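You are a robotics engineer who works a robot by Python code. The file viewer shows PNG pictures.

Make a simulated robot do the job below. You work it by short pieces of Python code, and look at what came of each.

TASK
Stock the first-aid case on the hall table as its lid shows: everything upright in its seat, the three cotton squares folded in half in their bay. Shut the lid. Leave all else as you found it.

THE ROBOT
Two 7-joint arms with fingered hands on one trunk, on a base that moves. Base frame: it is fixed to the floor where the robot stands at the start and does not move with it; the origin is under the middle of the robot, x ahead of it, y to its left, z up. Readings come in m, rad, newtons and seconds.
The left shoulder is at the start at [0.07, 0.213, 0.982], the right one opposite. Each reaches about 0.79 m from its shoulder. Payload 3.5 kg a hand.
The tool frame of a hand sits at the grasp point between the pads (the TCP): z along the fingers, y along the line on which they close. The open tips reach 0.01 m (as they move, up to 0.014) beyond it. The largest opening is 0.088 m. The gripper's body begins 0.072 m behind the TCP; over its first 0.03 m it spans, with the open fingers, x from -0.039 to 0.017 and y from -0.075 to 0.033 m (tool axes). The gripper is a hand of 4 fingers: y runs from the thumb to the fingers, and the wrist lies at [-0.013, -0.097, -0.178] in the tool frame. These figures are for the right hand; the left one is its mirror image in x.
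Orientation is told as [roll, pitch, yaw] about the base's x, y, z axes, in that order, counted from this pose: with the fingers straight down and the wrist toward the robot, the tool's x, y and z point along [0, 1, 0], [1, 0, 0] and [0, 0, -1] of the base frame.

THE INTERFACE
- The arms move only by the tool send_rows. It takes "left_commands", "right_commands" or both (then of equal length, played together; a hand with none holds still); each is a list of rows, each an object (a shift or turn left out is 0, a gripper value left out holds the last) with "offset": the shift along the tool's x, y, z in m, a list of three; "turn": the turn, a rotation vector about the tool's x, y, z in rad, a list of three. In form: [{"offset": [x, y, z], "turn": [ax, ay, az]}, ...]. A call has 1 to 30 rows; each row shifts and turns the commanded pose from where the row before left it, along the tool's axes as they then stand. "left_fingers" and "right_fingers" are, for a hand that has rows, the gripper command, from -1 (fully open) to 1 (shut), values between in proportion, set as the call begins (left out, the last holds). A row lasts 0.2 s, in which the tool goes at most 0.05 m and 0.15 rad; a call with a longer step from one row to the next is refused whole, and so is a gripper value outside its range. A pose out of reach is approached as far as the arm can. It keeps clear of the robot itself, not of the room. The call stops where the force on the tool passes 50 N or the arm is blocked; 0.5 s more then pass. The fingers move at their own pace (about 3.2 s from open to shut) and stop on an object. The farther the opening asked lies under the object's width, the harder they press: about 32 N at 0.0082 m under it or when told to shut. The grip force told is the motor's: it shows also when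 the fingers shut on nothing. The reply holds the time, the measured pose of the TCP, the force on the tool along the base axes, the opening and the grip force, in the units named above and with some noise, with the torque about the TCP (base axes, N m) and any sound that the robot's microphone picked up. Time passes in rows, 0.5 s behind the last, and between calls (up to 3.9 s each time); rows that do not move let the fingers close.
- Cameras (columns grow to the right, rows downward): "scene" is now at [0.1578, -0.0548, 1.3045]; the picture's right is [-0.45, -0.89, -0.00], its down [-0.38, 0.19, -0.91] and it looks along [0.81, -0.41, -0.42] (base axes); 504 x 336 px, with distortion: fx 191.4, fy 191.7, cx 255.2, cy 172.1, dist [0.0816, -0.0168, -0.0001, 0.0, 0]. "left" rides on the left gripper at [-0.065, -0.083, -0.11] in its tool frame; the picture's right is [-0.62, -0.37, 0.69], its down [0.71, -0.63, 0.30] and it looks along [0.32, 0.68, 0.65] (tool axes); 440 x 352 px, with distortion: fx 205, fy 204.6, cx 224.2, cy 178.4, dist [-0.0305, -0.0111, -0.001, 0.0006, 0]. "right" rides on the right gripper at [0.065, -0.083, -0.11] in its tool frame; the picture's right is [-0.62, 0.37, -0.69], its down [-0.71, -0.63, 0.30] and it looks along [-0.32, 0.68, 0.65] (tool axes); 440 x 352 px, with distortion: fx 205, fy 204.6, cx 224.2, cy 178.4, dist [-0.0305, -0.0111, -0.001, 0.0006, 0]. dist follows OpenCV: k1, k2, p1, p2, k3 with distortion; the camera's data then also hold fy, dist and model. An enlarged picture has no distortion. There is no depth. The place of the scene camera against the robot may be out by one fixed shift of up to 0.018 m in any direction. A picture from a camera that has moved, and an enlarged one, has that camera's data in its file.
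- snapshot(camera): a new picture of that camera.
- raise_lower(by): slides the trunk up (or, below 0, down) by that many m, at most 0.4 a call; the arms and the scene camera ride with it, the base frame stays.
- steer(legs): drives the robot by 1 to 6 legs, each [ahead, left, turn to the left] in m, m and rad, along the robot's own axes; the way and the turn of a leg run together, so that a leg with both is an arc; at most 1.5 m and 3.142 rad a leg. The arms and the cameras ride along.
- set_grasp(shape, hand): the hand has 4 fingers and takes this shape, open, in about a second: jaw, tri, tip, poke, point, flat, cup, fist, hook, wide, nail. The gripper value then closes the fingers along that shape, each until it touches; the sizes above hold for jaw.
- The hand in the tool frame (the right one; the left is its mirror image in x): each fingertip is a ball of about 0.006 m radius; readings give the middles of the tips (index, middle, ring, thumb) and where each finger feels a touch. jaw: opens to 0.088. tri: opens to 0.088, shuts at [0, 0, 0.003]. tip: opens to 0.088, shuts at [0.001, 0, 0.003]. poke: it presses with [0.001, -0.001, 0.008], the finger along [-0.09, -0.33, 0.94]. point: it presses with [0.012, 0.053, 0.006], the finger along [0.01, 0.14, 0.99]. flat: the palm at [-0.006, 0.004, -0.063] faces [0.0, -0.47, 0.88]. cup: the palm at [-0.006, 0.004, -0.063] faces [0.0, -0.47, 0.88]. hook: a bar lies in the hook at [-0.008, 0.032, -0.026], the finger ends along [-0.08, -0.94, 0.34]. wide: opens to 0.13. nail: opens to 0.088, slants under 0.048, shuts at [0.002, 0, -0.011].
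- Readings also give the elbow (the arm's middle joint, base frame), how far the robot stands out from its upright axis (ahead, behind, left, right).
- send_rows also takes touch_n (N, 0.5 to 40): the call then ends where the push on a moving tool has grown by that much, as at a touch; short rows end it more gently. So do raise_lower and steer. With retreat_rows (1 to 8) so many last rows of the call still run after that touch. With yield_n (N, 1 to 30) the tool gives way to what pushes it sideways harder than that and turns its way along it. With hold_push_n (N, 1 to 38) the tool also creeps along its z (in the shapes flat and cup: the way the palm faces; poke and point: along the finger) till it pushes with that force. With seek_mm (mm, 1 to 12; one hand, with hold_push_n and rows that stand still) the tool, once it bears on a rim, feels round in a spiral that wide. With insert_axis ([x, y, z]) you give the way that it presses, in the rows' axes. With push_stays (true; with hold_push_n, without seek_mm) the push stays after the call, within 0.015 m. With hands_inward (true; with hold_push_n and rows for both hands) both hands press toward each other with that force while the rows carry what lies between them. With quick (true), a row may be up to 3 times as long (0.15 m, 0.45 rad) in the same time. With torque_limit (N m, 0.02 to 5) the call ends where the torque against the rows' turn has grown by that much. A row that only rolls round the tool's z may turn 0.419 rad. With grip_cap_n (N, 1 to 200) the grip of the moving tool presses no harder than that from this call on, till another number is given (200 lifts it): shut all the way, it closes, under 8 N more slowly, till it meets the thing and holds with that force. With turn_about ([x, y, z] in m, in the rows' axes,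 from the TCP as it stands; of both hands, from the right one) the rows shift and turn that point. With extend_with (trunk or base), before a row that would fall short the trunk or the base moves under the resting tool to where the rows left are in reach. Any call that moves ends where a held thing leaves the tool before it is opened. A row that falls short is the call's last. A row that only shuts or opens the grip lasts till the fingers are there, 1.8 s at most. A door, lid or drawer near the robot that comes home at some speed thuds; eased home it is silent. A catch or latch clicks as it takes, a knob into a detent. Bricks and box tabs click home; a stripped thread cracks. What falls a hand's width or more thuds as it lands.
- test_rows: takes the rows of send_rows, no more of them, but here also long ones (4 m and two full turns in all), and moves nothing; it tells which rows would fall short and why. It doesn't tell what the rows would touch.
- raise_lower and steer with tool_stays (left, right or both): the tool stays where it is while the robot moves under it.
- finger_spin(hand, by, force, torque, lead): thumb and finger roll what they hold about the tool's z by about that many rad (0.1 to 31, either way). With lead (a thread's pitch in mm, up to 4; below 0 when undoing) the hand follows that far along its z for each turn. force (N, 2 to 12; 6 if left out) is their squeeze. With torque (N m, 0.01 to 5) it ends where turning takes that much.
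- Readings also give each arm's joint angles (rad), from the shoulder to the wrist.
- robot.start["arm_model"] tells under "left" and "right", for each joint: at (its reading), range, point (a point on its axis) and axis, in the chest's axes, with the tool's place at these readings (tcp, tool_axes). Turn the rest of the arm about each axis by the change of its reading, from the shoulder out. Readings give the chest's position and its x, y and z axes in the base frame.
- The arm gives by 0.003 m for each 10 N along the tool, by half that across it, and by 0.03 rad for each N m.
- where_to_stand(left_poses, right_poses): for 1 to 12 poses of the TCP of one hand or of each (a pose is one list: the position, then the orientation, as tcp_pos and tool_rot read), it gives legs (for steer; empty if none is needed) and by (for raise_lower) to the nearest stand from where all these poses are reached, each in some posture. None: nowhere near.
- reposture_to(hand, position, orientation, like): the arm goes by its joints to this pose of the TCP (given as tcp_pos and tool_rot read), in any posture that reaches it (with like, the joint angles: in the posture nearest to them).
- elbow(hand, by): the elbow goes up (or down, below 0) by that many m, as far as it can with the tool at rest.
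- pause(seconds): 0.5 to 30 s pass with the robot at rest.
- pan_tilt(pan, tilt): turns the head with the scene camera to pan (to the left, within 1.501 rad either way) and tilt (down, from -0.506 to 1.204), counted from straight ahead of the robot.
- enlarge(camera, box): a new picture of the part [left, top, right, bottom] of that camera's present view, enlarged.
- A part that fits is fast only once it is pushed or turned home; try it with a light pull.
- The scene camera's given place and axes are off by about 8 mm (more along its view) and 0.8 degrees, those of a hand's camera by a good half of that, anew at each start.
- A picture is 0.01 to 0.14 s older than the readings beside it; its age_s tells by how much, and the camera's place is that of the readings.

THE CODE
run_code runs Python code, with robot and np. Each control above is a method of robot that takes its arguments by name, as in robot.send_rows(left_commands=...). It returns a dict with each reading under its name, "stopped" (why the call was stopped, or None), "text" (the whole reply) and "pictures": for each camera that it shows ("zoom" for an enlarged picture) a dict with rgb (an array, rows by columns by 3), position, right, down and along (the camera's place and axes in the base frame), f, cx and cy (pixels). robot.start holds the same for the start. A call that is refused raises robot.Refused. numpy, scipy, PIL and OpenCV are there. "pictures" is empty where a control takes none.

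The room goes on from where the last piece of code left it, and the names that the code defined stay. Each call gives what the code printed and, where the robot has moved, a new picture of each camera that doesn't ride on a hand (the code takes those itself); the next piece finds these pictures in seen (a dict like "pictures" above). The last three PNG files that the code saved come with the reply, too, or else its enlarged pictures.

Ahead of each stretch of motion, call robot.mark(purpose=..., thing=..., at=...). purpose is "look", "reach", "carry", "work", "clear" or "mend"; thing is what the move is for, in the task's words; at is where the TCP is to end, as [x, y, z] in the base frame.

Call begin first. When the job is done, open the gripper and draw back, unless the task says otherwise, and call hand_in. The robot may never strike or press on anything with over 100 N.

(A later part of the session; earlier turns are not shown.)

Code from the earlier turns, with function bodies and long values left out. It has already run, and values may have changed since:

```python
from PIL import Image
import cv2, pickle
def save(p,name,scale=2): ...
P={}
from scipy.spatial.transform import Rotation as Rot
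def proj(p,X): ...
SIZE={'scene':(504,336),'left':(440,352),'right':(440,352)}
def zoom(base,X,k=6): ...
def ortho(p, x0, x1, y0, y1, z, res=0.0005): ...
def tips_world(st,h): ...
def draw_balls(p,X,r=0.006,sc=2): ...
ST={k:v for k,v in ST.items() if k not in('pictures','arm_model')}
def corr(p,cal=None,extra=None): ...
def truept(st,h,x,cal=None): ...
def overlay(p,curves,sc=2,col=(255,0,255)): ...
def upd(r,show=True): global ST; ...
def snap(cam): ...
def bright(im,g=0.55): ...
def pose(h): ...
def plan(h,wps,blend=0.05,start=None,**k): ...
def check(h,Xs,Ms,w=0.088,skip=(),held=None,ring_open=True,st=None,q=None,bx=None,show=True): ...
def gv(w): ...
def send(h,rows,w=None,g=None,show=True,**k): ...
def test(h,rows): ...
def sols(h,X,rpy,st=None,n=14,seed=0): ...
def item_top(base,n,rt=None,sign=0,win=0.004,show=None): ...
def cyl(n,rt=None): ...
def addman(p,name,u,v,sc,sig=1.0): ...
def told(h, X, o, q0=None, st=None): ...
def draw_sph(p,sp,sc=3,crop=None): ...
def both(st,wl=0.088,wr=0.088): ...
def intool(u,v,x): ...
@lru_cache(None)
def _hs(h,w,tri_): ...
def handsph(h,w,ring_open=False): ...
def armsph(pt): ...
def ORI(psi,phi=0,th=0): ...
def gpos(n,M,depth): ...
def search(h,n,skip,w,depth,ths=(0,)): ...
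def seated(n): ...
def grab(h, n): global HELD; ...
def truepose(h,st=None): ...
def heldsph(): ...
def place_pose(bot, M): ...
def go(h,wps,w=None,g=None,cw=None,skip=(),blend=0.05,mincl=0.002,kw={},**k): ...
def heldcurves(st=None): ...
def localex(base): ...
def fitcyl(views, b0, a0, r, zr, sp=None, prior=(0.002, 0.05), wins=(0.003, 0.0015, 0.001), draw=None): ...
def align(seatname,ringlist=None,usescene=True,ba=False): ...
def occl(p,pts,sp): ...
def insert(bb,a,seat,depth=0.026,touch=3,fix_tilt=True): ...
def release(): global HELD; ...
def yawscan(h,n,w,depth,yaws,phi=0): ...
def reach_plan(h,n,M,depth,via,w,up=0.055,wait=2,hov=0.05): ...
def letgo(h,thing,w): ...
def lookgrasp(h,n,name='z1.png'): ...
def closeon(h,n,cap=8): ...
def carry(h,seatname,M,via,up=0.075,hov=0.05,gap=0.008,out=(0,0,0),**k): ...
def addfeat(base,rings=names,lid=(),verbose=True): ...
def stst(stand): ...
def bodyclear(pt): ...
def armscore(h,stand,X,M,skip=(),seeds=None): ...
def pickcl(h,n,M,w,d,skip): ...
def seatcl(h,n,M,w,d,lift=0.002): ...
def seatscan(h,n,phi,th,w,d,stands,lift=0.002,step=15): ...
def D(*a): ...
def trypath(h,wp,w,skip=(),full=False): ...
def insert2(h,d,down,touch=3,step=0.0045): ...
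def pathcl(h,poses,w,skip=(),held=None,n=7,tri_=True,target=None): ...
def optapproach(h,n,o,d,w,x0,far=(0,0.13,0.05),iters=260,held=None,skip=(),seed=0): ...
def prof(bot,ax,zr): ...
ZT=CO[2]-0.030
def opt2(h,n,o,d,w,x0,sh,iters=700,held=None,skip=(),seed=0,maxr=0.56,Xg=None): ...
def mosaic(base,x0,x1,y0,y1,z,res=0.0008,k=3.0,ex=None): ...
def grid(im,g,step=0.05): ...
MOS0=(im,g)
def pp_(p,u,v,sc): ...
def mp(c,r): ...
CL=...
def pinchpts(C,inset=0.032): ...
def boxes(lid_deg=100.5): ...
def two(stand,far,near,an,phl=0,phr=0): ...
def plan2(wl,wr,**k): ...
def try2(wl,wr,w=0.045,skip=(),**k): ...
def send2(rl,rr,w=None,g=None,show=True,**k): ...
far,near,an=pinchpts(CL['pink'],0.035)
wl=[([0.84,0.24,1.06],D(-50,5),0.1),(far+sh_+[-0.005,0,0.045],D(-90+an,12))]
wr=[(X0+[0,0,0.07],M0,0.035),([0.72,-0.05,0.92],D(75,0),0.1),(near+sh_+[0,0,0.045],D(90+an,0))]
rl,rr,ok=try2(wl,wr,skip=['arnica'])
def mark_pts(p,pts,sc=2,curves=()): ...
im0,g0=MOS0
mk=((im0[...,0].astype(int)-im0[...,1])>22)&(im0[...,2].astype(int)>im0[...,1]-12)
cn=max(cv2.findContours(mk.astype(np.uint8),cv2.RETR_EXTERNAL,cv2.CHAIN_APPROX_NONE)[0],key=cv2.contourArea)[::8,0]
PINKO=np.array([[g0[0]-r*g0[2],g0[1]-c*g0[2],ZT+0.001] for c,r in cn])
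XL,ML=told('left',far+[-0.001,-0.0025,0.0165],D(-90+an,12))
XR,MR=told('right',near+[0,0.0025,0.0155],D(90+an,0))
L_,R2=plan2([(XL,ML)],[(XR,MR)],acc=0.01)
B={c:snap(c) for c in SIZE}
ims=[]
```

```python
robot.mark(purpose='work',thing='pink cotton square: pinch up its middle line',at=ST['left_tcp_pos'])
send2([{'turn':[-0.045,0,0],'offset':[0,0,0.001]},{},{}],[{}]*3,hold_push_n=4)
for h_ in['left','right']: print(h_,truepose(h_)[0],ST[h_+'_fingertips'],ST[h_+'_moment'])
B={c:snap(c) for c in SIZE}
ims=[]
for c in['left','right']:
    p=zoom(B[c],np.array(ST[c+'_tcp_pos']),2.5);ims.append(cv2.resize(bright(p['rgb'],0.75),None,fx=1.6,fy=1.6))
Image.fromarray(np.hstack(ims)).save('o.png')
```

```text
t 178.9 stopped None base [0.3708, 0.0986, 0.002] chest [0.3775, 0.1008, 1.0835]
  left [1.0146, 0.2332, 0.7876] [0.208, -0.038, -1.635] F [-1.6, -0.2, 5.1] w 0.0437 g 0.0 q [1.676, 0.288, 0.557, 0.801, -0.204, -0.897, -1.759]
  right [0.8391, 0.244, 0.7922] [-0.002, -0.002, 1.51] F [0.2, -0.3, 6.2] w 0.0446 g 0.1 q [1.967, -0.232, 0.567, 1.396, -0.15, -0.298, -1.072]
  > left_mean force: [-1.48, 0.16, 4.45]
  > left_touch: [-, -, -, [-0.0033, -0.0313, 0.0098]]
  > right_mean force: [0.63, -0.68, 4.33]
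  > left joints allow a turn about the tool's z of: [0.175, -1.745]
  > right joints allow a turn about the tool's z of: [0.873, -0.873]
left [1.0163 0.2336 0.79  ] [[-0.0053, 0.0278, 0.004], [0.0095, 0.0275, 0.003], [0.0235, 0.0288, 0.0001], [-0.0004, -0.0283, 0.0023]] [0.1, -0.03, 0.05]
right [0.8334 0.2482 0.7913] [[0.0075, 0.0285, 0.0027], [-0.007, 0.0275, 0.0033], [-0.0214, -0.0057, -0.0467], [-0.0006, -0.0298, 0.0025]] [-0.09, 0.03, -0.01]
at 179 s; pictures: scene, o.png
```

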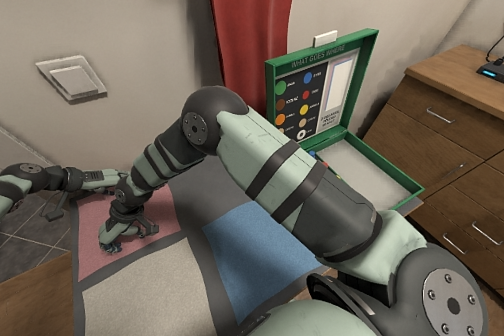

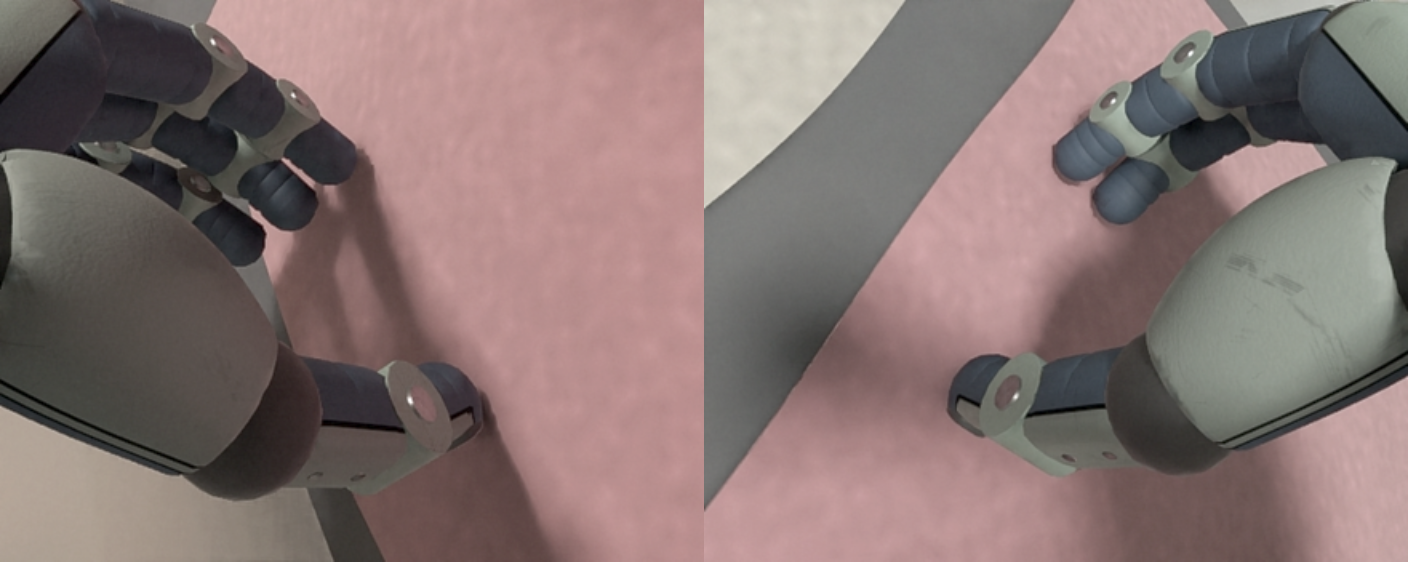

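```python
send2([{'turn':[0.012,0,0]}]+[{}]*8,[{}]*9,g=1.0,hold_push_n=4,grip_cap_n=15)
for h_ in['left','right']: print(h_,truepose(h_)[0],ST[h_+'_fingertips'],ST[h_+'_moment'])
B={c:snap(c) for c in SIZE}
def handviews(k=1.6,name='o.png',g_=0.75):
    ims=[]
    for c in['left','right']:
        b=snap(c);p=zoom(b,np.array(ST[c+'_tcp_pos'])-[0,0,0.01],k) if k>1 else b;ims.append(cv2.resize(bright(p['rgb'],g_),None,fx=1.6,fy=1.6,interpolation=cv2.INTER_CUBIC))
    Hh=max(i.shape[0] for i in ims);Image.fromarray(np.hstack([np.pad(i,((0,Hh-i.shape[0]),(0,0),(0,0))) for i in ims])).save(name)
handviews()
p=zoom(B['scene'],[0.92,0.24,0.79],2.6);save(p,'z1.png')
```

```text
t 181.2 stopped None base [0.3708, 0.0987, 0.002] chest [0.3779, 0.1015, 1.0834]
  left [1.0146, 0.2339, 0.7874] [0.204, -0.033, -1.63] F [-1.9, 1.2, 4.4] w 0.0 g 0.0 q [1.679, 0.286, 0.553, 0.805, -0.201, -0.895, -1.754]
  right [0.8379, 0.2438, 0.7923] [-0.002, 0.004, 1.511] F [-0.1, -0.2, 0.4] w 0.0096 g 0.1 q [1.974, -0.232, 0.569, 1.405, -0.148, -0.298, -1.07]
  > left_mean force: [-0.95, 1.21, 3.43]
  > left_touch: [-, -, -, [-0.0023, -0.0086, 0.0074]]
  > right_mean force: [0.23, -0.85, 4.26]
  > left joints allow a turn about the tool's z of: [0.175, -1.745]
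  > right joints allow a turn about the tool's z of: [0.873, -0.873]
left [1.0163 0.2343 0.7898] [[-0.0049, 0.0002, 0.0028], [0.009, -0.0022, 0.004], [0.0233, -0.0014, 0.0008], [0.0, -0.0076, 0.0029]] [-0.04, -0.08, 0.06]
right [0.8322 0.248  0.7914] [[0.0068, 0.0163, 0.0019], [-0.0073, -0.0006, 0.0016], [-0.0214, -0.0057, -0.0467], [0.002, -0.0073, 0.0013]] [0.0, 0.0, -0.02]
at 182 s; pictures: scene, o.png, z1.png
```

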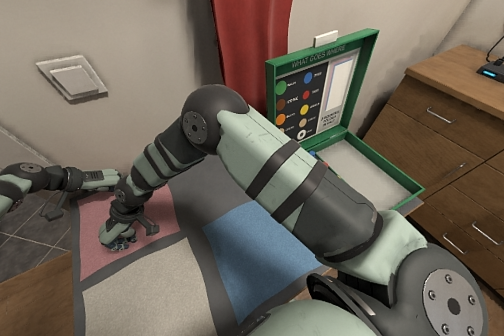

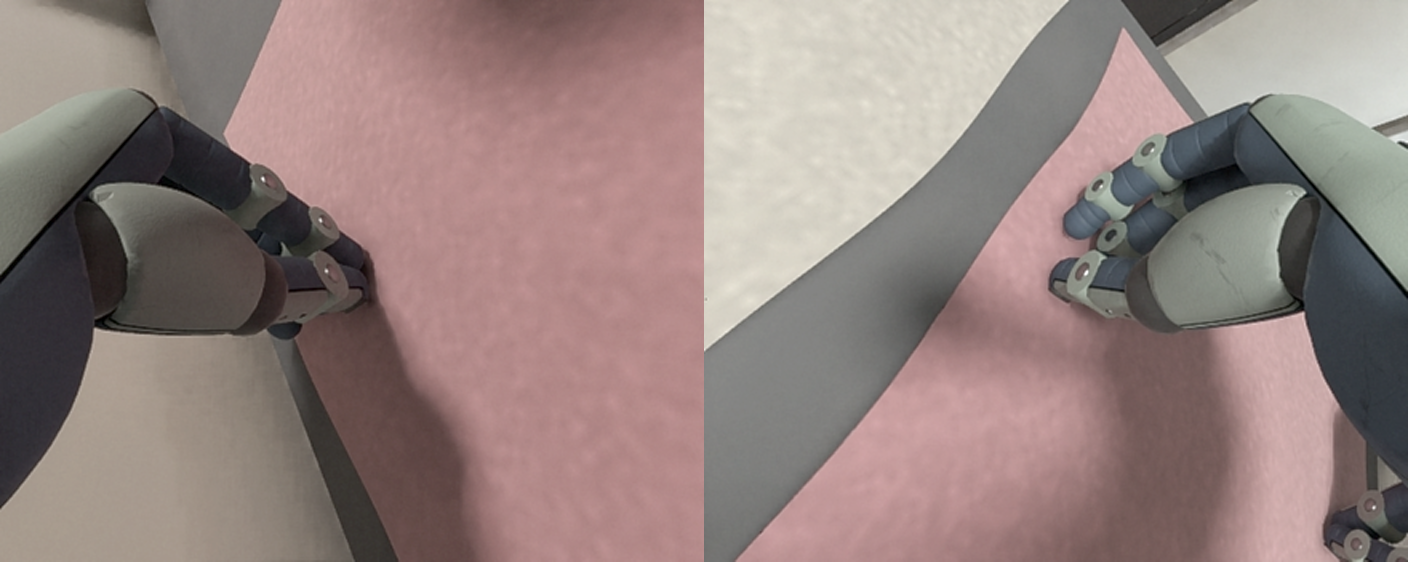

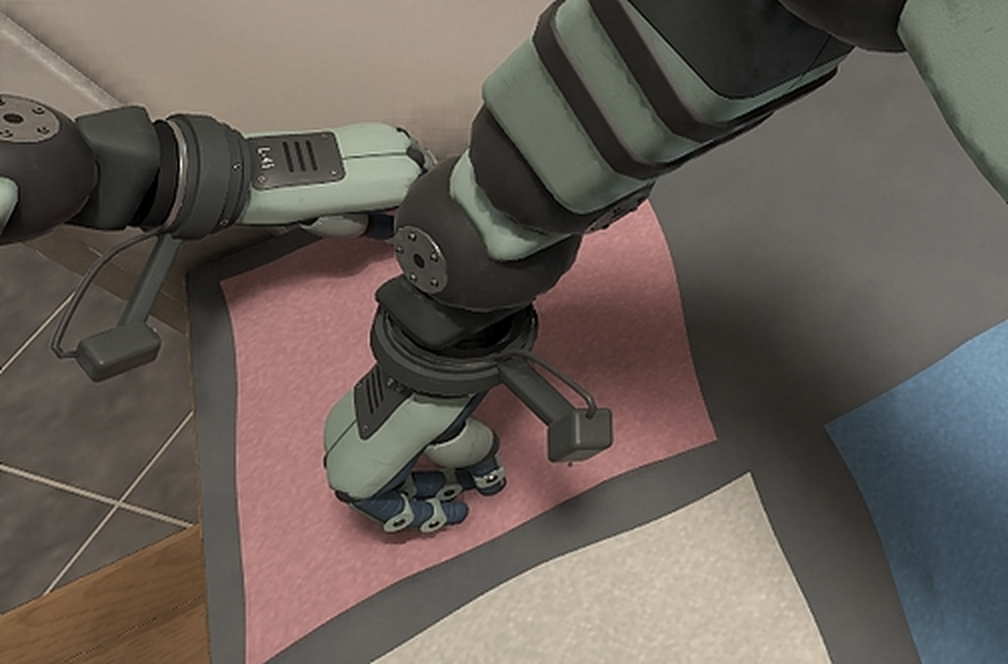

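```python
XL,ML=pose('left');XR,MR=pose('right')
L_,R2=plan2([(XL+[0,0,0.02],ML)],[(XR+[0,0,0.02],MR)],acc=0.005)
send2(L_[0],R2[0])
for h_ in['left','right']: print(h_,ST[h_+'_fingertips'])
handviews();p=zoom(snap('scene'),[0.92,0.24,0.79],2.6);save(p,'z1.png')
```

```text
t 183.0 stopped None base [0.3708, 0.0986, 0.002] chest [0.3791, 0.1012, 1.0833]
  left [1.015, 0.2336, 0.8055] [0.203, -0.035, -1.632] F [-0.5, 0.5, -0.8] w 0.0 g 2.9 q [1.735, 0.297, 0.541, 0.853, -0.199, -0.897, -1.738]
  right [0.8392, 0.2435, 0.8115] [0.0, 0.0, 1.51] F [0.4, -0.3, -0.3] w 0.0 g 2.8 q [2.025, -0.218, 0.586, 1.429, -0.147, -0.318, -1.051]
  > left joints allow a turn about the tool's z of: [0.349, -1.745]
  > right joints allow a turn about the tool's z of: [0.873, -1.047]
left [[-0.005, 0.0026, 0.0034], [0.0095, 0.0013, 0.0025], [0.0224, 0.0024, 0.001], [0.001, -0.0054, 0.0025]]
right [[0.008, 0.0021, 0.004], [-0.0072, 0.0018, 0.003], [-0.0209, -0.006, -0.0484], [0.0014, -0.005, 0.003]]
at 185 s; pictures: scene, o.png, z1.png
```

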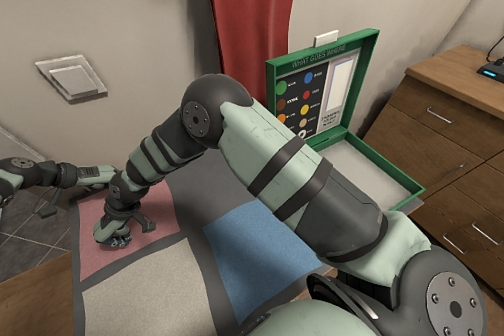

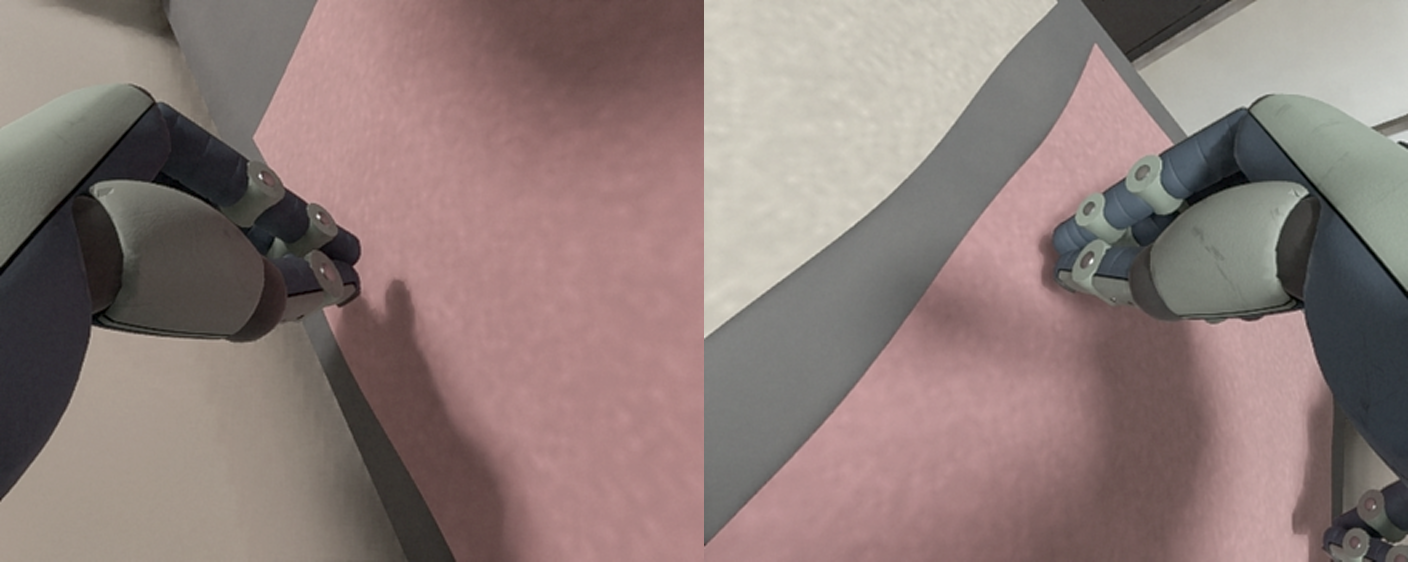

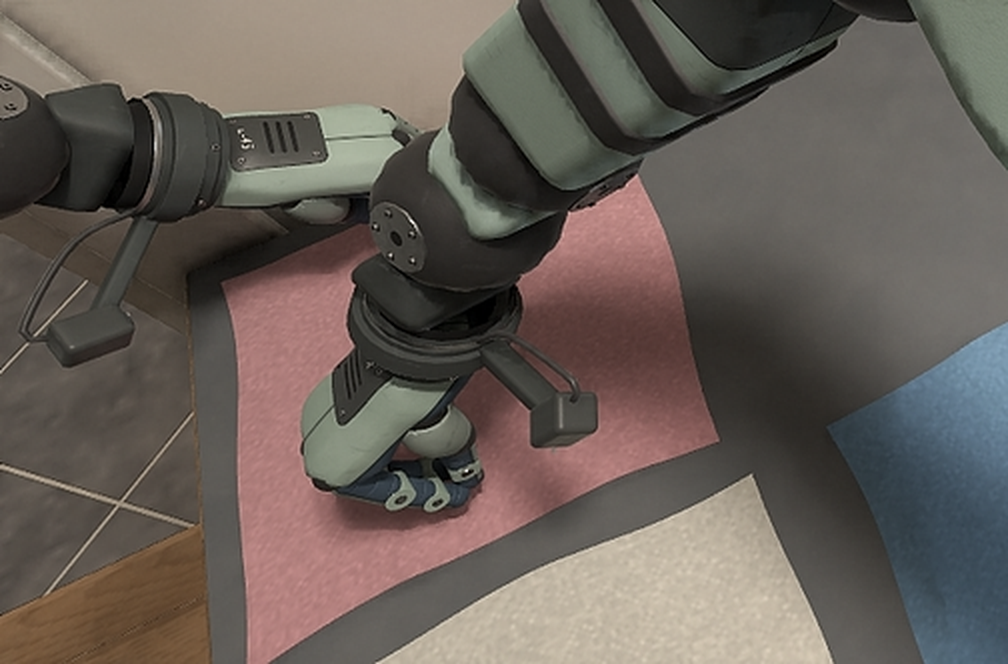

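```python
bs=snap('scene');im,g1=mosaic(bs,0.76,1.09,0.08,0.40,ZT+0.001,res=0.0005,k=3)
for X in PINKO: cv2.circle(im,(int((0.40-X[1])/0.0005),int((1.09-X[0])/0.0005)),1,(0,255,0),-1)
Image.fromarray(im).save('o.png')
br=snap('right');p=zoom(br,[0.80,0.24,0.78],6);p['rgb']=bright(p['rgb'],0.8);save(p,'z1.png')
p=zoom(br,CL['pink'][3],6);p['rgb']=bright(p['rgb'],0.8);save(p,'z2.png')
print(robot.start['text'])
```

```text
time: 0.0
left_tcp_pos: [0.5078, -0.0054, 1.1753]
left_tool_rot: [0.001, 0.009, 0.006]
left_contact_force: [0.0, 0.0, 0.0]
left_moment: [0.0, 0.0, 0.0]
left_width: 0.0877
left_grasp_force: 0.0
left_shape: jaw
left_fingertips: [[-0.0047, 0.0494, 0.0019], [0.0091, 0.0503, 0.0038], [0.0222, 0.0498, 0.0006], [0.0001, -0.051, 0.0017]]
left_joint angles: [2.836, -0.314, 0.489, 0.84, 0.792, -1.25, -0.229]
left_elbow: [0.178, 0.1089, 1.238]
right_tcp_pos: [0.326, -0.3801, 1.0936]
right_tool_rot: [0.004, 0.004, -0.009]
right_contact_force: [0.0, 0.0, 0.0]
right_moment: [0.0, 0.0, 0.0]
right_width: 0.0877
right_grasp_force: 0.1
right_shape: jaw
right_fingertips: [[0.0048, 0.0498, 0.0015], [-0.0084, 0.0497, 0.0032], [-0.0222, 0.0496, 0.0004], [0.0, -0.0503, 0.0008]]
right_joint angles: [2.962, -0.248, -1.449, 1.841, -1.428, -0.714, -0.024]
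right_elbow: [0.1261, -0.1691, 1.27]
trunk travel left (down, up): [-0.545, 0.295]
robot x, y, heading: [0.0016, 0.0018, 0.003]
stands out: [0.57, 0.26, 0.28, 0.42]
chest position: [0.0019, -0.0012, 0.982]
chest axes: [[1.0, 0.0, -0.002], [0.0, 1.0, 0.0011], [0.002, -0.0011, 1.0]]
head pan, tilt: [-0.469, 0.436]
at 188 s; pictures: o.png, z1.png, z2.png
```

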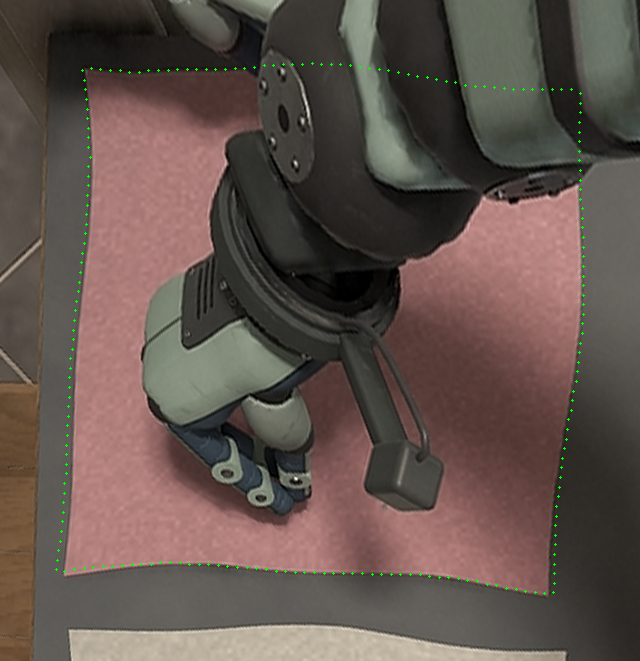

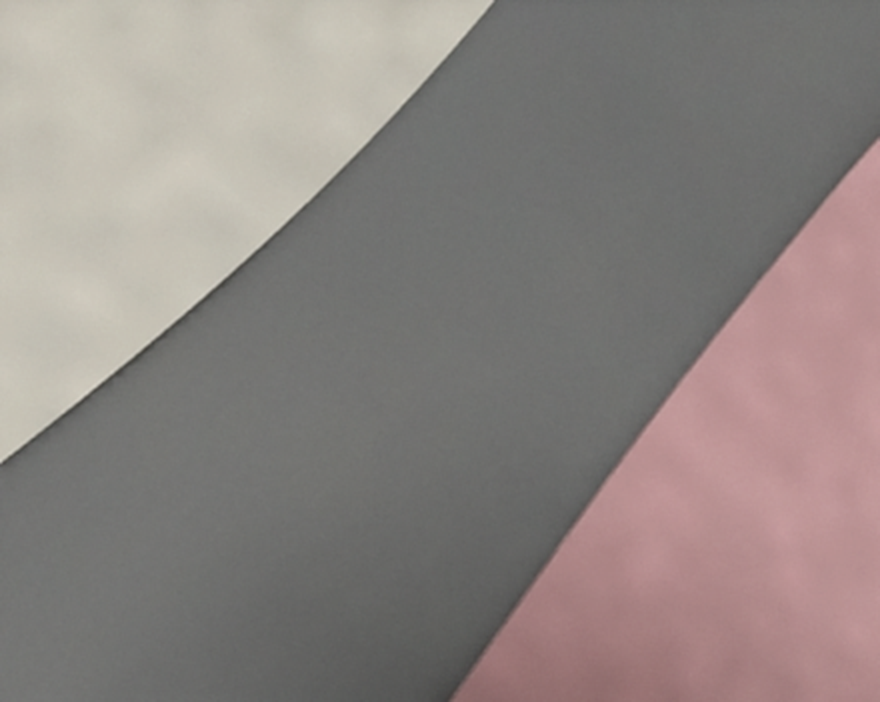

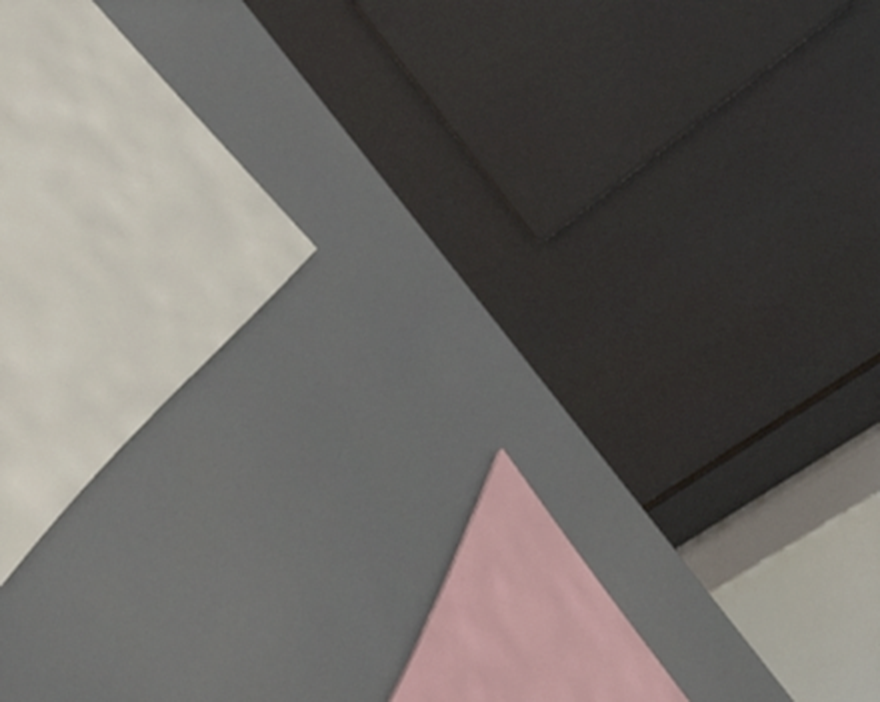

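```python
robot.mark(purpose='mend',thing='pink cotton square: wider pinch after a miss',at=far.tolist())
upd(robot.set_grasp(shape='jaw',hand='right'),False);upd(robot.set_grasp(shape='jaw',hand='left'),False)
XL,ML=pose('left');XR,MR=pose('right')
ML2=ML@Rot.from_rotvec([0.015,0,0]).as_matrix()
L_,R2=plan2([(XL+[-0.002,0,-0.0175],ML2)],[(XR+[0,-0.001,-0.018],MR)],acc=0.008)
send2(L_[0]+[{}],R2[0]+[{}],show=False)
send2([{}]*3,[{}]*3,hold_push_n=4)
for h_ in['left','right']: print(h_,truepose(h_)[0],ST[h_+'_fingertips'],ST[h_+'_moment'])
handviews()
```

```text
t 192.7 stopped None base [0.3709, 0.0986, 0.002] chest [0.3786, 0.1008, 1.0835]
  left [1.0132, 0.2323, 0.7843] [0.202, -0.018, -1.634] F [-0.5, 1.1, 2.2] w 0.0843 g 0.0 q [1.686, 0.278, 0.532, 0.819, -0.204, -0.881, -1.749]
  right [0.8391, 0.2424, 0.7911] [-0.003, -0.005, 1.51] F [0.4, -1.3, 3.9] w 0.0803 g 0.0 q [1.97, -0.229, 0.562, 1.407, -0.159, -0.288, -1.075]
  > left_mean force: [-0.14, 0.73, 0.59]
  > right_mean force: [0.4, -0.88, 2.15]
  > left joints allow a turn about the tool's z of: [0.349, -1.745]
  > right joints allow a turn about the tool's z of: [0.873, -0.873]
left [1.0149 0.2326 0.7867] [[-0.0048, 0.0494, 0.0022], [0.0092, 0.0499, 0.0035], [0.0232, 0.0501, -0.0002], [0.0003, -0.0508, 0.0009]] [-0.1, -0.05, 0.01]
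right [0.8334 0.2466 0.7902] [[0.005, 0.05, 0.0016], [-0.0106, 0.05, 0.0031], [-0.0231, 0.0496, 0.0001], [-0.0003, -0.0507, 0.0015]] [0.21, 0.01, 0.02]
at 193 s; pictures: scene, o.png
```

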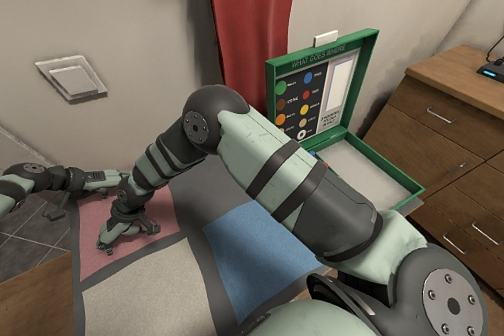

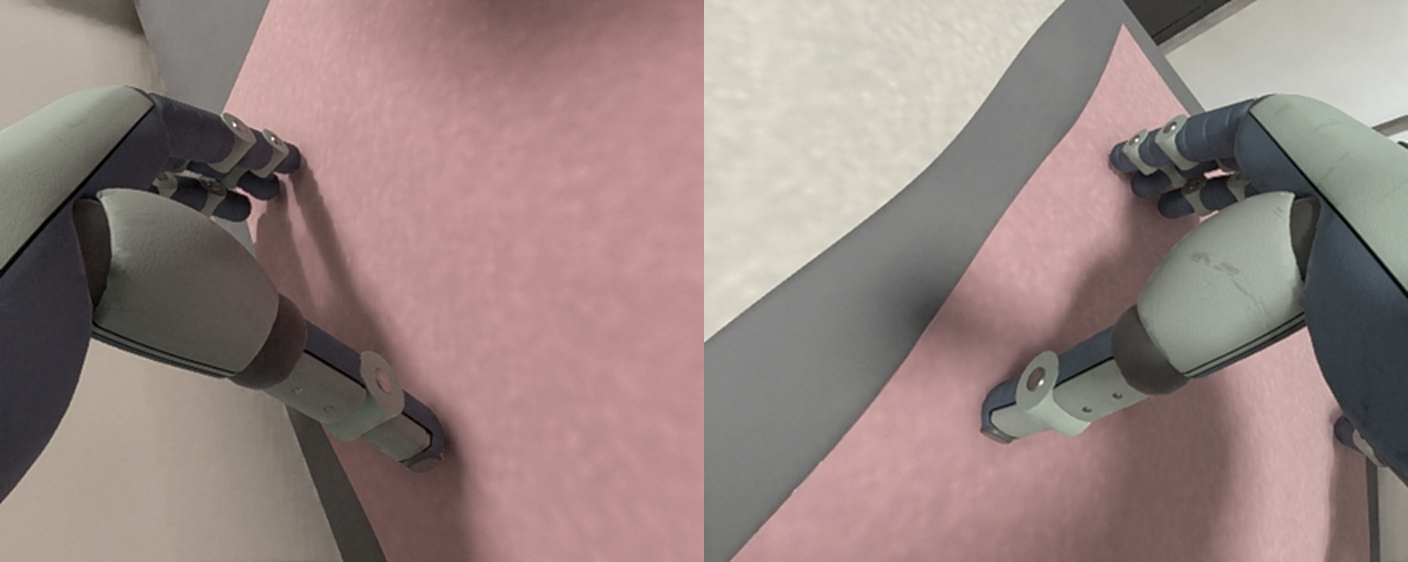

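```python
def lever(h):
    F=np.array(ST[h+'_contact_force']);Mo=np.array(ST[h+'_moment']);M=pose(h)[1];f=M.T@F;m=M.T@Mo
    return round(float(-f[2]),1),round(float((m[0]+0.009*f[1])/f[2]),3)
send2([{'turn':[-0.014,0,0]},{},{}],[{'turn':[-0.018,0,0]},{},{}],hold_push_n=5)
for h_ in['left','right']: print(h_,lever(h_),truepose(h_)[0],ST[h_+'_fingertips'],ST[h_+'_moment'])
```

```text
t 196.5 stopped None base [0.3708, 0.0986, 0.002] chest [0.3777, 0.1009, 1.0832]
  left [1.0136, 0.2327, 0.7844] [0.204, -0.024, -1.63] F [-1.6, 2.2, 4.1] w 0.0825 g 0.0 q [1.681, 0.279, 0.538, 0.812, -0.208, -0.883, -1.747]
  right [0.8394, 0.2422, 0.7907] [-0.009, -0.017, 1.501] F [0.6, -2.1, 4.8] w 0.0797 g 0.1 q [1.969, -0.222, 0.56, 1.417, -0.166, -0.269, -1.077]
  > left_mean force: [-1.92, 0.98, 4.51]
  > left_touch: [-, -, -, [-0.0009, -0.0511, 0.0069]]
  > right_mean force: [0.52, -0.95, 3.74]
  > left joints allow a turn about the tool's z of: [0.175, -1.745]
  > right joints allow a turn about the tool's z of: [0.873, -1.047]
left (4.4, -0.009) [1.0153 0.233  0.7868] [[-0.0048, 0.0494, 0.0022], [0.0092, 0.0499, 0.0035], [0.0232, 0.0501, -0.0002], [-0.0003, -0.0514, 0.0007]] [0.05, -0.04, 0.04]
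right (4.8, 0.051) [0.8337 0.2464 0.7899] [[0.005, 0.05, 0.0016], [-0.0091, 0.0502, 0.0031], [-0.0231, 0.0496, 0.0001], [0.0008, -0.0502, 0.0008]] [0.23, 0.04, 0.03]
at 197 s; pictures: scene
```

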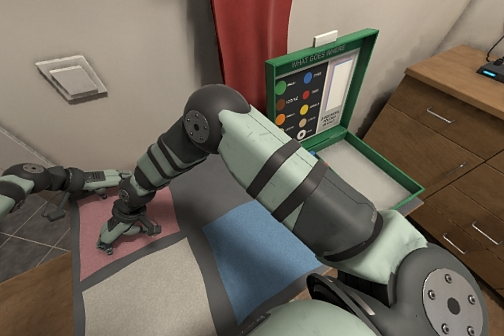

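```python
send2([{}]*8,[{'turn':[-0.012,0,0]}]+[{}]*7,w=0.046,hold_push_n=5)
for h_ in['left','right']: print(h_,lever(h_),truepose(h_)[0],ST[h_+'_fingertips'],ST[h_+'_moment'])
handviews(1.3);p=zoom(snap('scene'),[0.92,0.24,0.79],2.6);save(p,'z1.png')
```

```text
t 200.6 stopped stopped in row 8 (right hand): the held thing left the tool; the commanded pose is now the measured one base [0.3709, 0.0987, 0.002] chest [0.3786, 0.1011, 1.0832]
  left [1.0138, 0.2299, 0.787] [0.204, -0.033, -1.635] F [-0.4, -1.7, 3.1] w 0.0422 g 0.0 q [1.686, 0.281, 0.543, 0.819, -0.213, -0.885, -1.745]
  right [0.8402, 0.24, 0.7927] [-0.003, -0.011, 1.501] F [0.8, -0.4, 0.2] w 0.0273 g 15.6 q [1.977, -0.218, 0.56, 1.421, -0.164, -0.279, -1.072]
  > left_mean force: [-0.65, 0.55, 6.33]
  > left_touch: [-, -, -, [-0.0029, -0.0275, 0.0094]]
  > right_mean force: [-0.24, -2.96, 6.51]
  > left joints allow a turn about the tool's z of: [0.349, -1.745]
  > right joints allow a turn about the tool's z of: [0.873, -1.047]
  > stopped in row 8 (right hand): the held thing left the tool; the commanded pose is now the measured one
left (3.0, -0.006) [1.0155 0.2302 0.7894] [[-0.0049, 0.0299, 0.0032], [0.0088, 0.0286, 0.003], [0.0226, 0.0289, 0.0001], [0.0001, -0.0256, 0.0026]] [0.0, -0.03, 0.0]
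right (0.2, 0.186) [0.8345 0.2442 0.7918] [[0.0038, 0.0073, 0.0015], [-0.0087, 0.0171, 0.0011], [-0.0226, 0.0219, 0.0012], [0.0007, -0.0189, 0.002]] [0.04, 0.08, 0.04]
at 201 s; pictures: scene, o.png, z1.png
```

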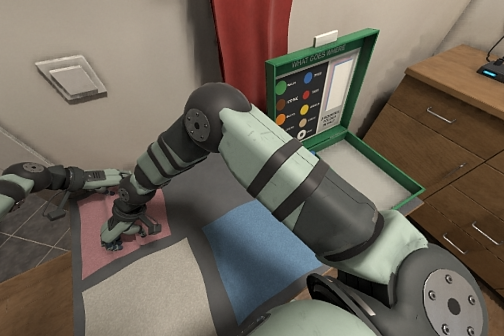

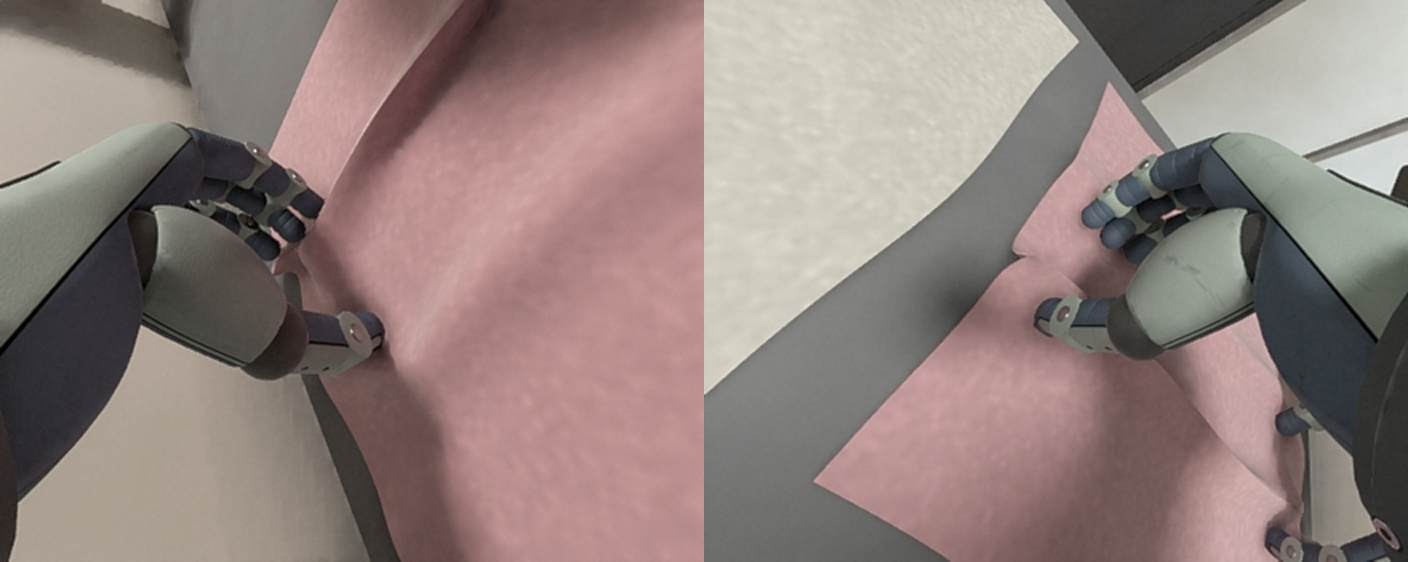

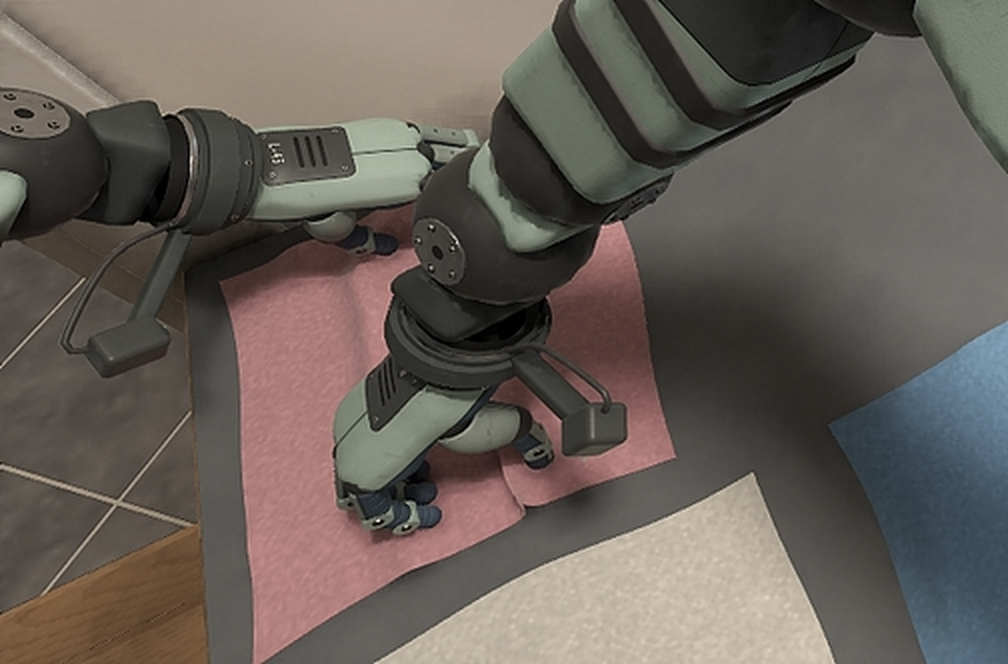

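```python
upd(robot.pause(seconds=0.5))
for h_ in['left','right']: print(h_,lever(h_),truepose(h_)[0],ST[h_+'_fingertips'])
bs=snap('scene');im,g1=mosaic(bs,0.76,1.09,0.08,0.40,ZT+0.001,res=0.0005,k=3)
for X in PINKO: cv2.circle(im,(int((0.40-X[1])/0.0005),int((1.09-X[0])/0.0005)),1,(0,255,0),-1)
Image.fromarray(grid(im,g1)).save('o2.png')
handviews(2.6)
```

```text
t 201.9 stopped None base [0.3709, 0.0986, 0.002] chest [0.3787, 0.1009, 1.0834]
  left [1.014, 0.2298, 0.7871] [0.206, -0.031, -1.635] F [0.1, -0.7, 3.6] w 0.0477 g 0.0 q [1.688, 0.279, 0.539, 0.82, -0.213, -0.883, -1.745]
  right [0.8401, 0.24, 0.7929] [-0.004, -0.014, 1.501] F [0.6, -0.2, 0.7] w 0.0459 g 0.1 q [1.976, -0.216, 0.562, 1.421, -0.166, -0.278, -1.073]
  > left_mean force: [-0.11, -1.07, 3.0]
  > left_touch: [-, -, -, [-0.003, -0.0356, 0.0092]]
  > right_mean force: [0.4, -0.05, 0.78]
left (3.5, 0.002) [1.0157 0.2301 0.7895] [[-0.0048, 0.0295, 0.0027], [0.0088, 0.0286, 0.003], [0.0226, 0.0289, 0.0001], [-0.0007, -0.0314, 0.0011]]
right (0.7, 0.052) [0.8344 0.2442 0.792 ] [[0.0048, 0.0291, 0.0033], [-0.0089, 0.029, 0.0032], [-0.0234, 0.0291, 0.0011], [0.0006, -0.0314, 0.0027]]
at 202 s; pictures: scene, o2.png, o.png
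```

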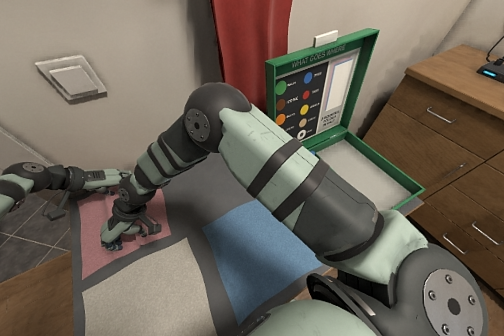

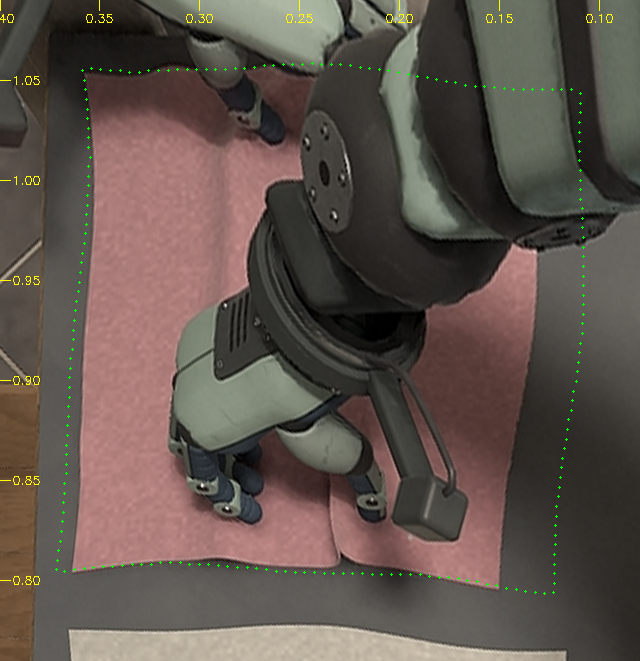

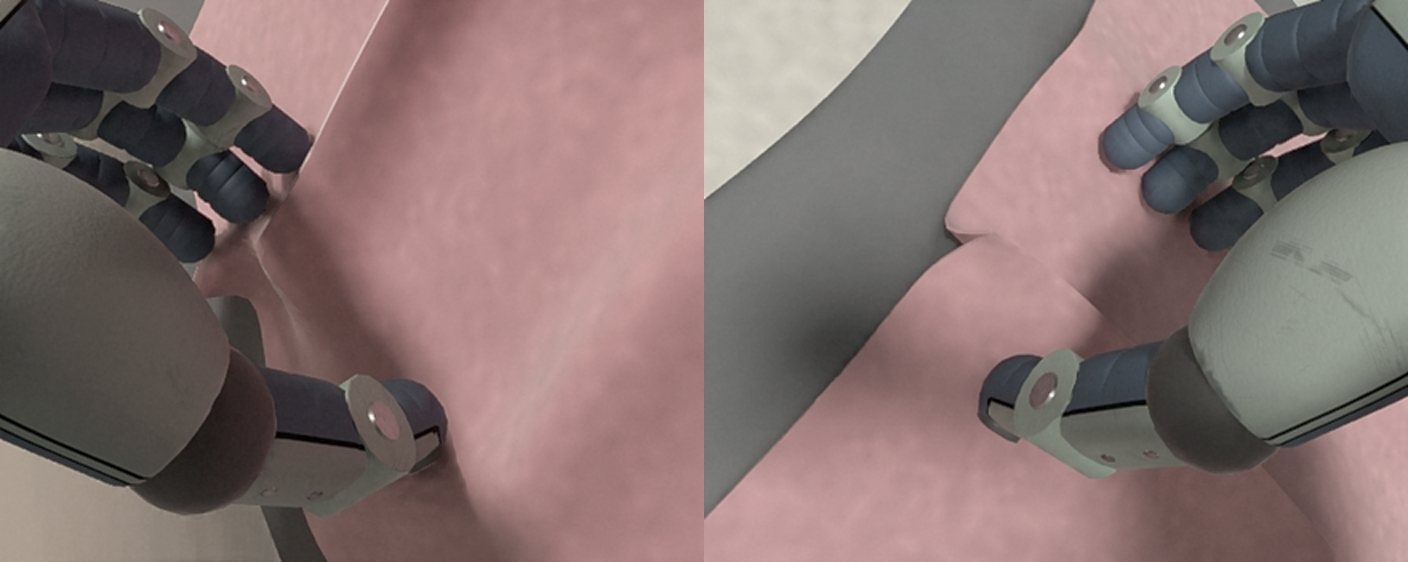

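```python
send2([{}]*10,[{}]*10,g=1.0,hold_push_n=4)
for h_ in['left','right']: print(h_,lever(h_),truepose(h_)[0],ST[h_+'_fingertips'])
bs=snap('scene');im,g1=mosaic(bs,0.76,1.09,0.08,0.40,ZT+0.001,res=0.0005,k=3)
for X in PINKO: cv2.circle(im,(int((0.40-X[1])/0.0005),int((1.09-X[0])/0.0005)),1,(0,255,0),-1)
Image.fromarray(grid(im,g1)).save('o2.png')
handviews(2.0)
```

```text
t 206.8 stopped None base [0.3709, 0.0986, 0.002] chest [0.3777, 0.1008, 1.0835]
  left [1.0137, 0.2302, 0.7866] [0.206, -0.033, -1.634] F [-1.4, 0.3, 4.5] w 0.0062 g 15.3 q [1.682, 0.281, 0.541, 0.813, -0.216, -0.885, -1.744]
  right [0.8403, 0.2398, 0.7928] [-0.005, -0.016, 1.501] F [0.7, -1.4, 3.1] w 0.0 g 15.0 q [1.974, -0.216, 0.56, 1.419, -0.166, -0.276, -1.075]
  > left_mean force: [-1.61, -0.5, 3.85]
  > left_touch: [[-0.0073, 0.0083, 0.0087], -, -, -]
  > right_mean force: [0.4, -1.56, 3.84]
  > left joints allow a turn about the tool's z of: [0.175, -1.745]
  > right joints allow a turn about the tool's z of: [0.873, -1.047]
left (4.7, 0.028) [1.0154 0.2305 0.789 ] [[-0.0042, 0.0081, 0.0032], [0.0104, 0.0073, 0.0024], [0.0229, 0.0031, 0.0013], [-0.0016, -0.0038, -0.0001]]
right (3.1, 0.016) [0.8346 0.244  0.7919] [[0.0026, 0.0003, 0.0024], [-0.0079, -0.0011, 0.0033], [-0.0225, -0.0015, 0.0011], [-0.0014, -0.005, 0.0022]]
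at 207 s; pictures: scene, o2.png, o.png
```

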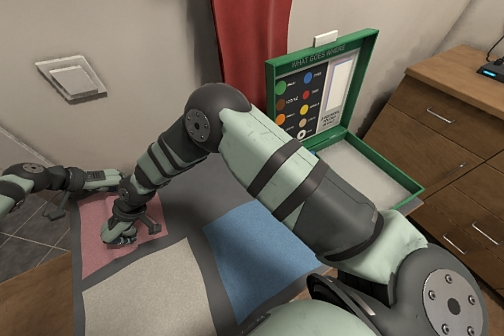

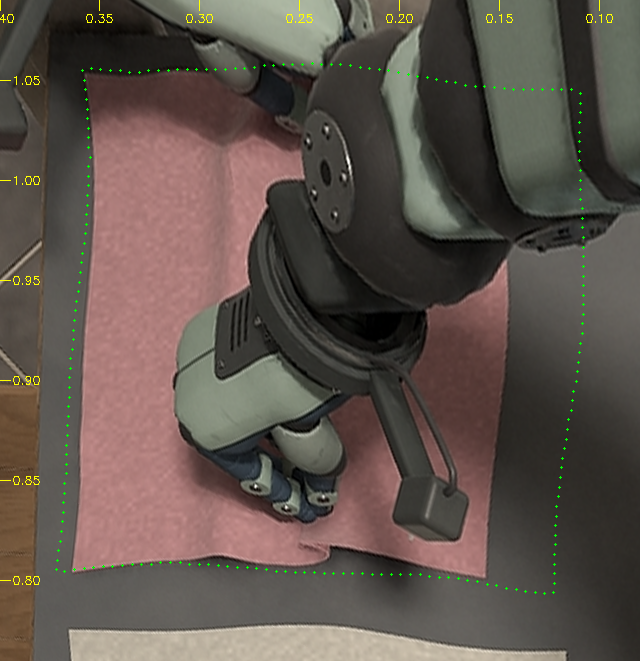

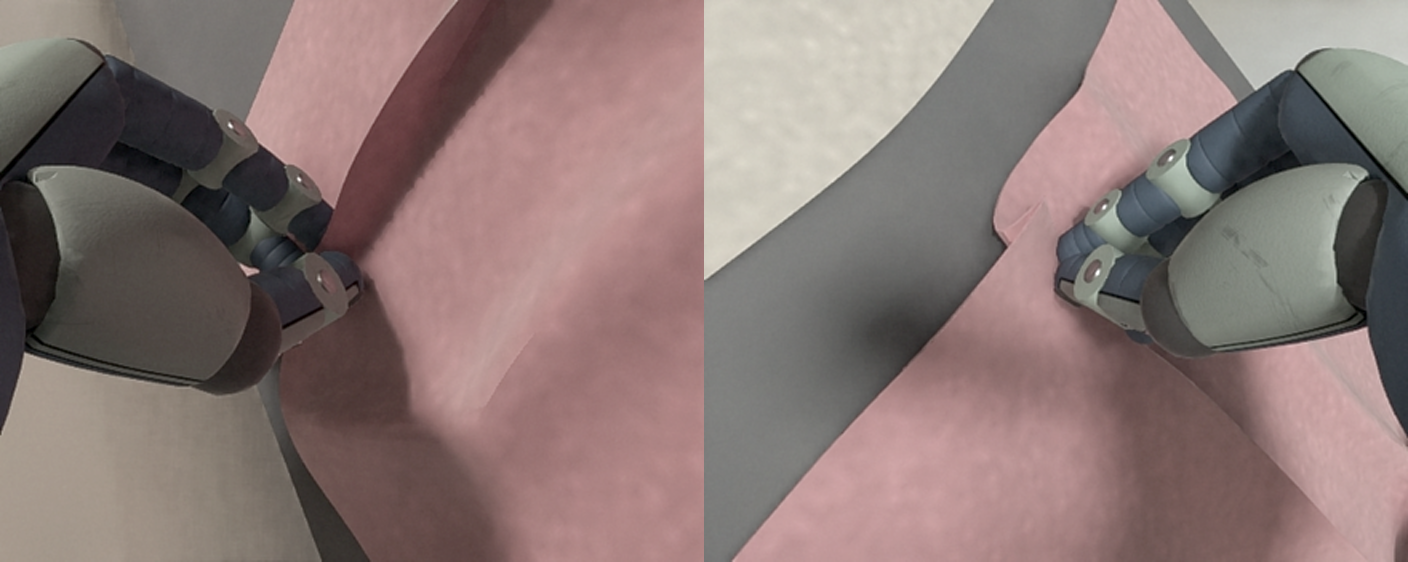

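```python
robot.mark(purpose='work',thing='pink cotton square: lift it at the fold',at=[1.0,0.23,0.82])
XL,ML=pose('left');XR,MR=pose('right')
L_,R2=plan2([(XL+[-0.003,0,0.03],ML)],[(XR+[-0.003,0,0.03],MR)],acc=0.005)
send2(L_[0],R2[0])
for h_ in['left','right']: print(h_,ST[h_+'_fingertips'])
handviews(1.4);p=zoom(snap('scene'),[0.92,0.24,0.79],2.6);save(p,'z1.png')
```

```text
t 208.9 stopped None base [0.3708, 0.0986, 0.002] chest [0.3792, 0.1013, 1.0832]
  left [1.0118, 0.2301, 0.814] [0.204, -0.031, -1.633] F [-0.7, 0.2, -0.6] w 0.0031 g 7.0 q [1.773, 0.298, 0.522, 0.902, -0.209, -0.876, -1.719]
  right [0.8376, 0.2403, 0.8197] [-0.004, -0.014, 1.501] F [0.4, -0.3, 0.1] w 0.0 g 2.7 q [2.053, -0.201, 0.586, 1.47, -0.162, -0.295, -1.044]
  > left joints allow a turn about the tool's z of: [0.349, -1.745]
  > right joints allow a turn about the tool's z of: [0.873, -1.047]
left [[-0.0054, 0.0064, 0.0026], [0.0096, 0.0061, 0.0037], [0.0227, 0.0009, 0.0002], [-0.0015, -0.0054, 0.001]]
right [[0.0075, 0.0005, 0.0033], [-0.0093, 0.0017, 0.0033], [-0.023, 0.0036, 0.0018], [-0.0007, -0.0025, 0.0011]]
at 209 s; pictures: scene, o.png, z1.png
```

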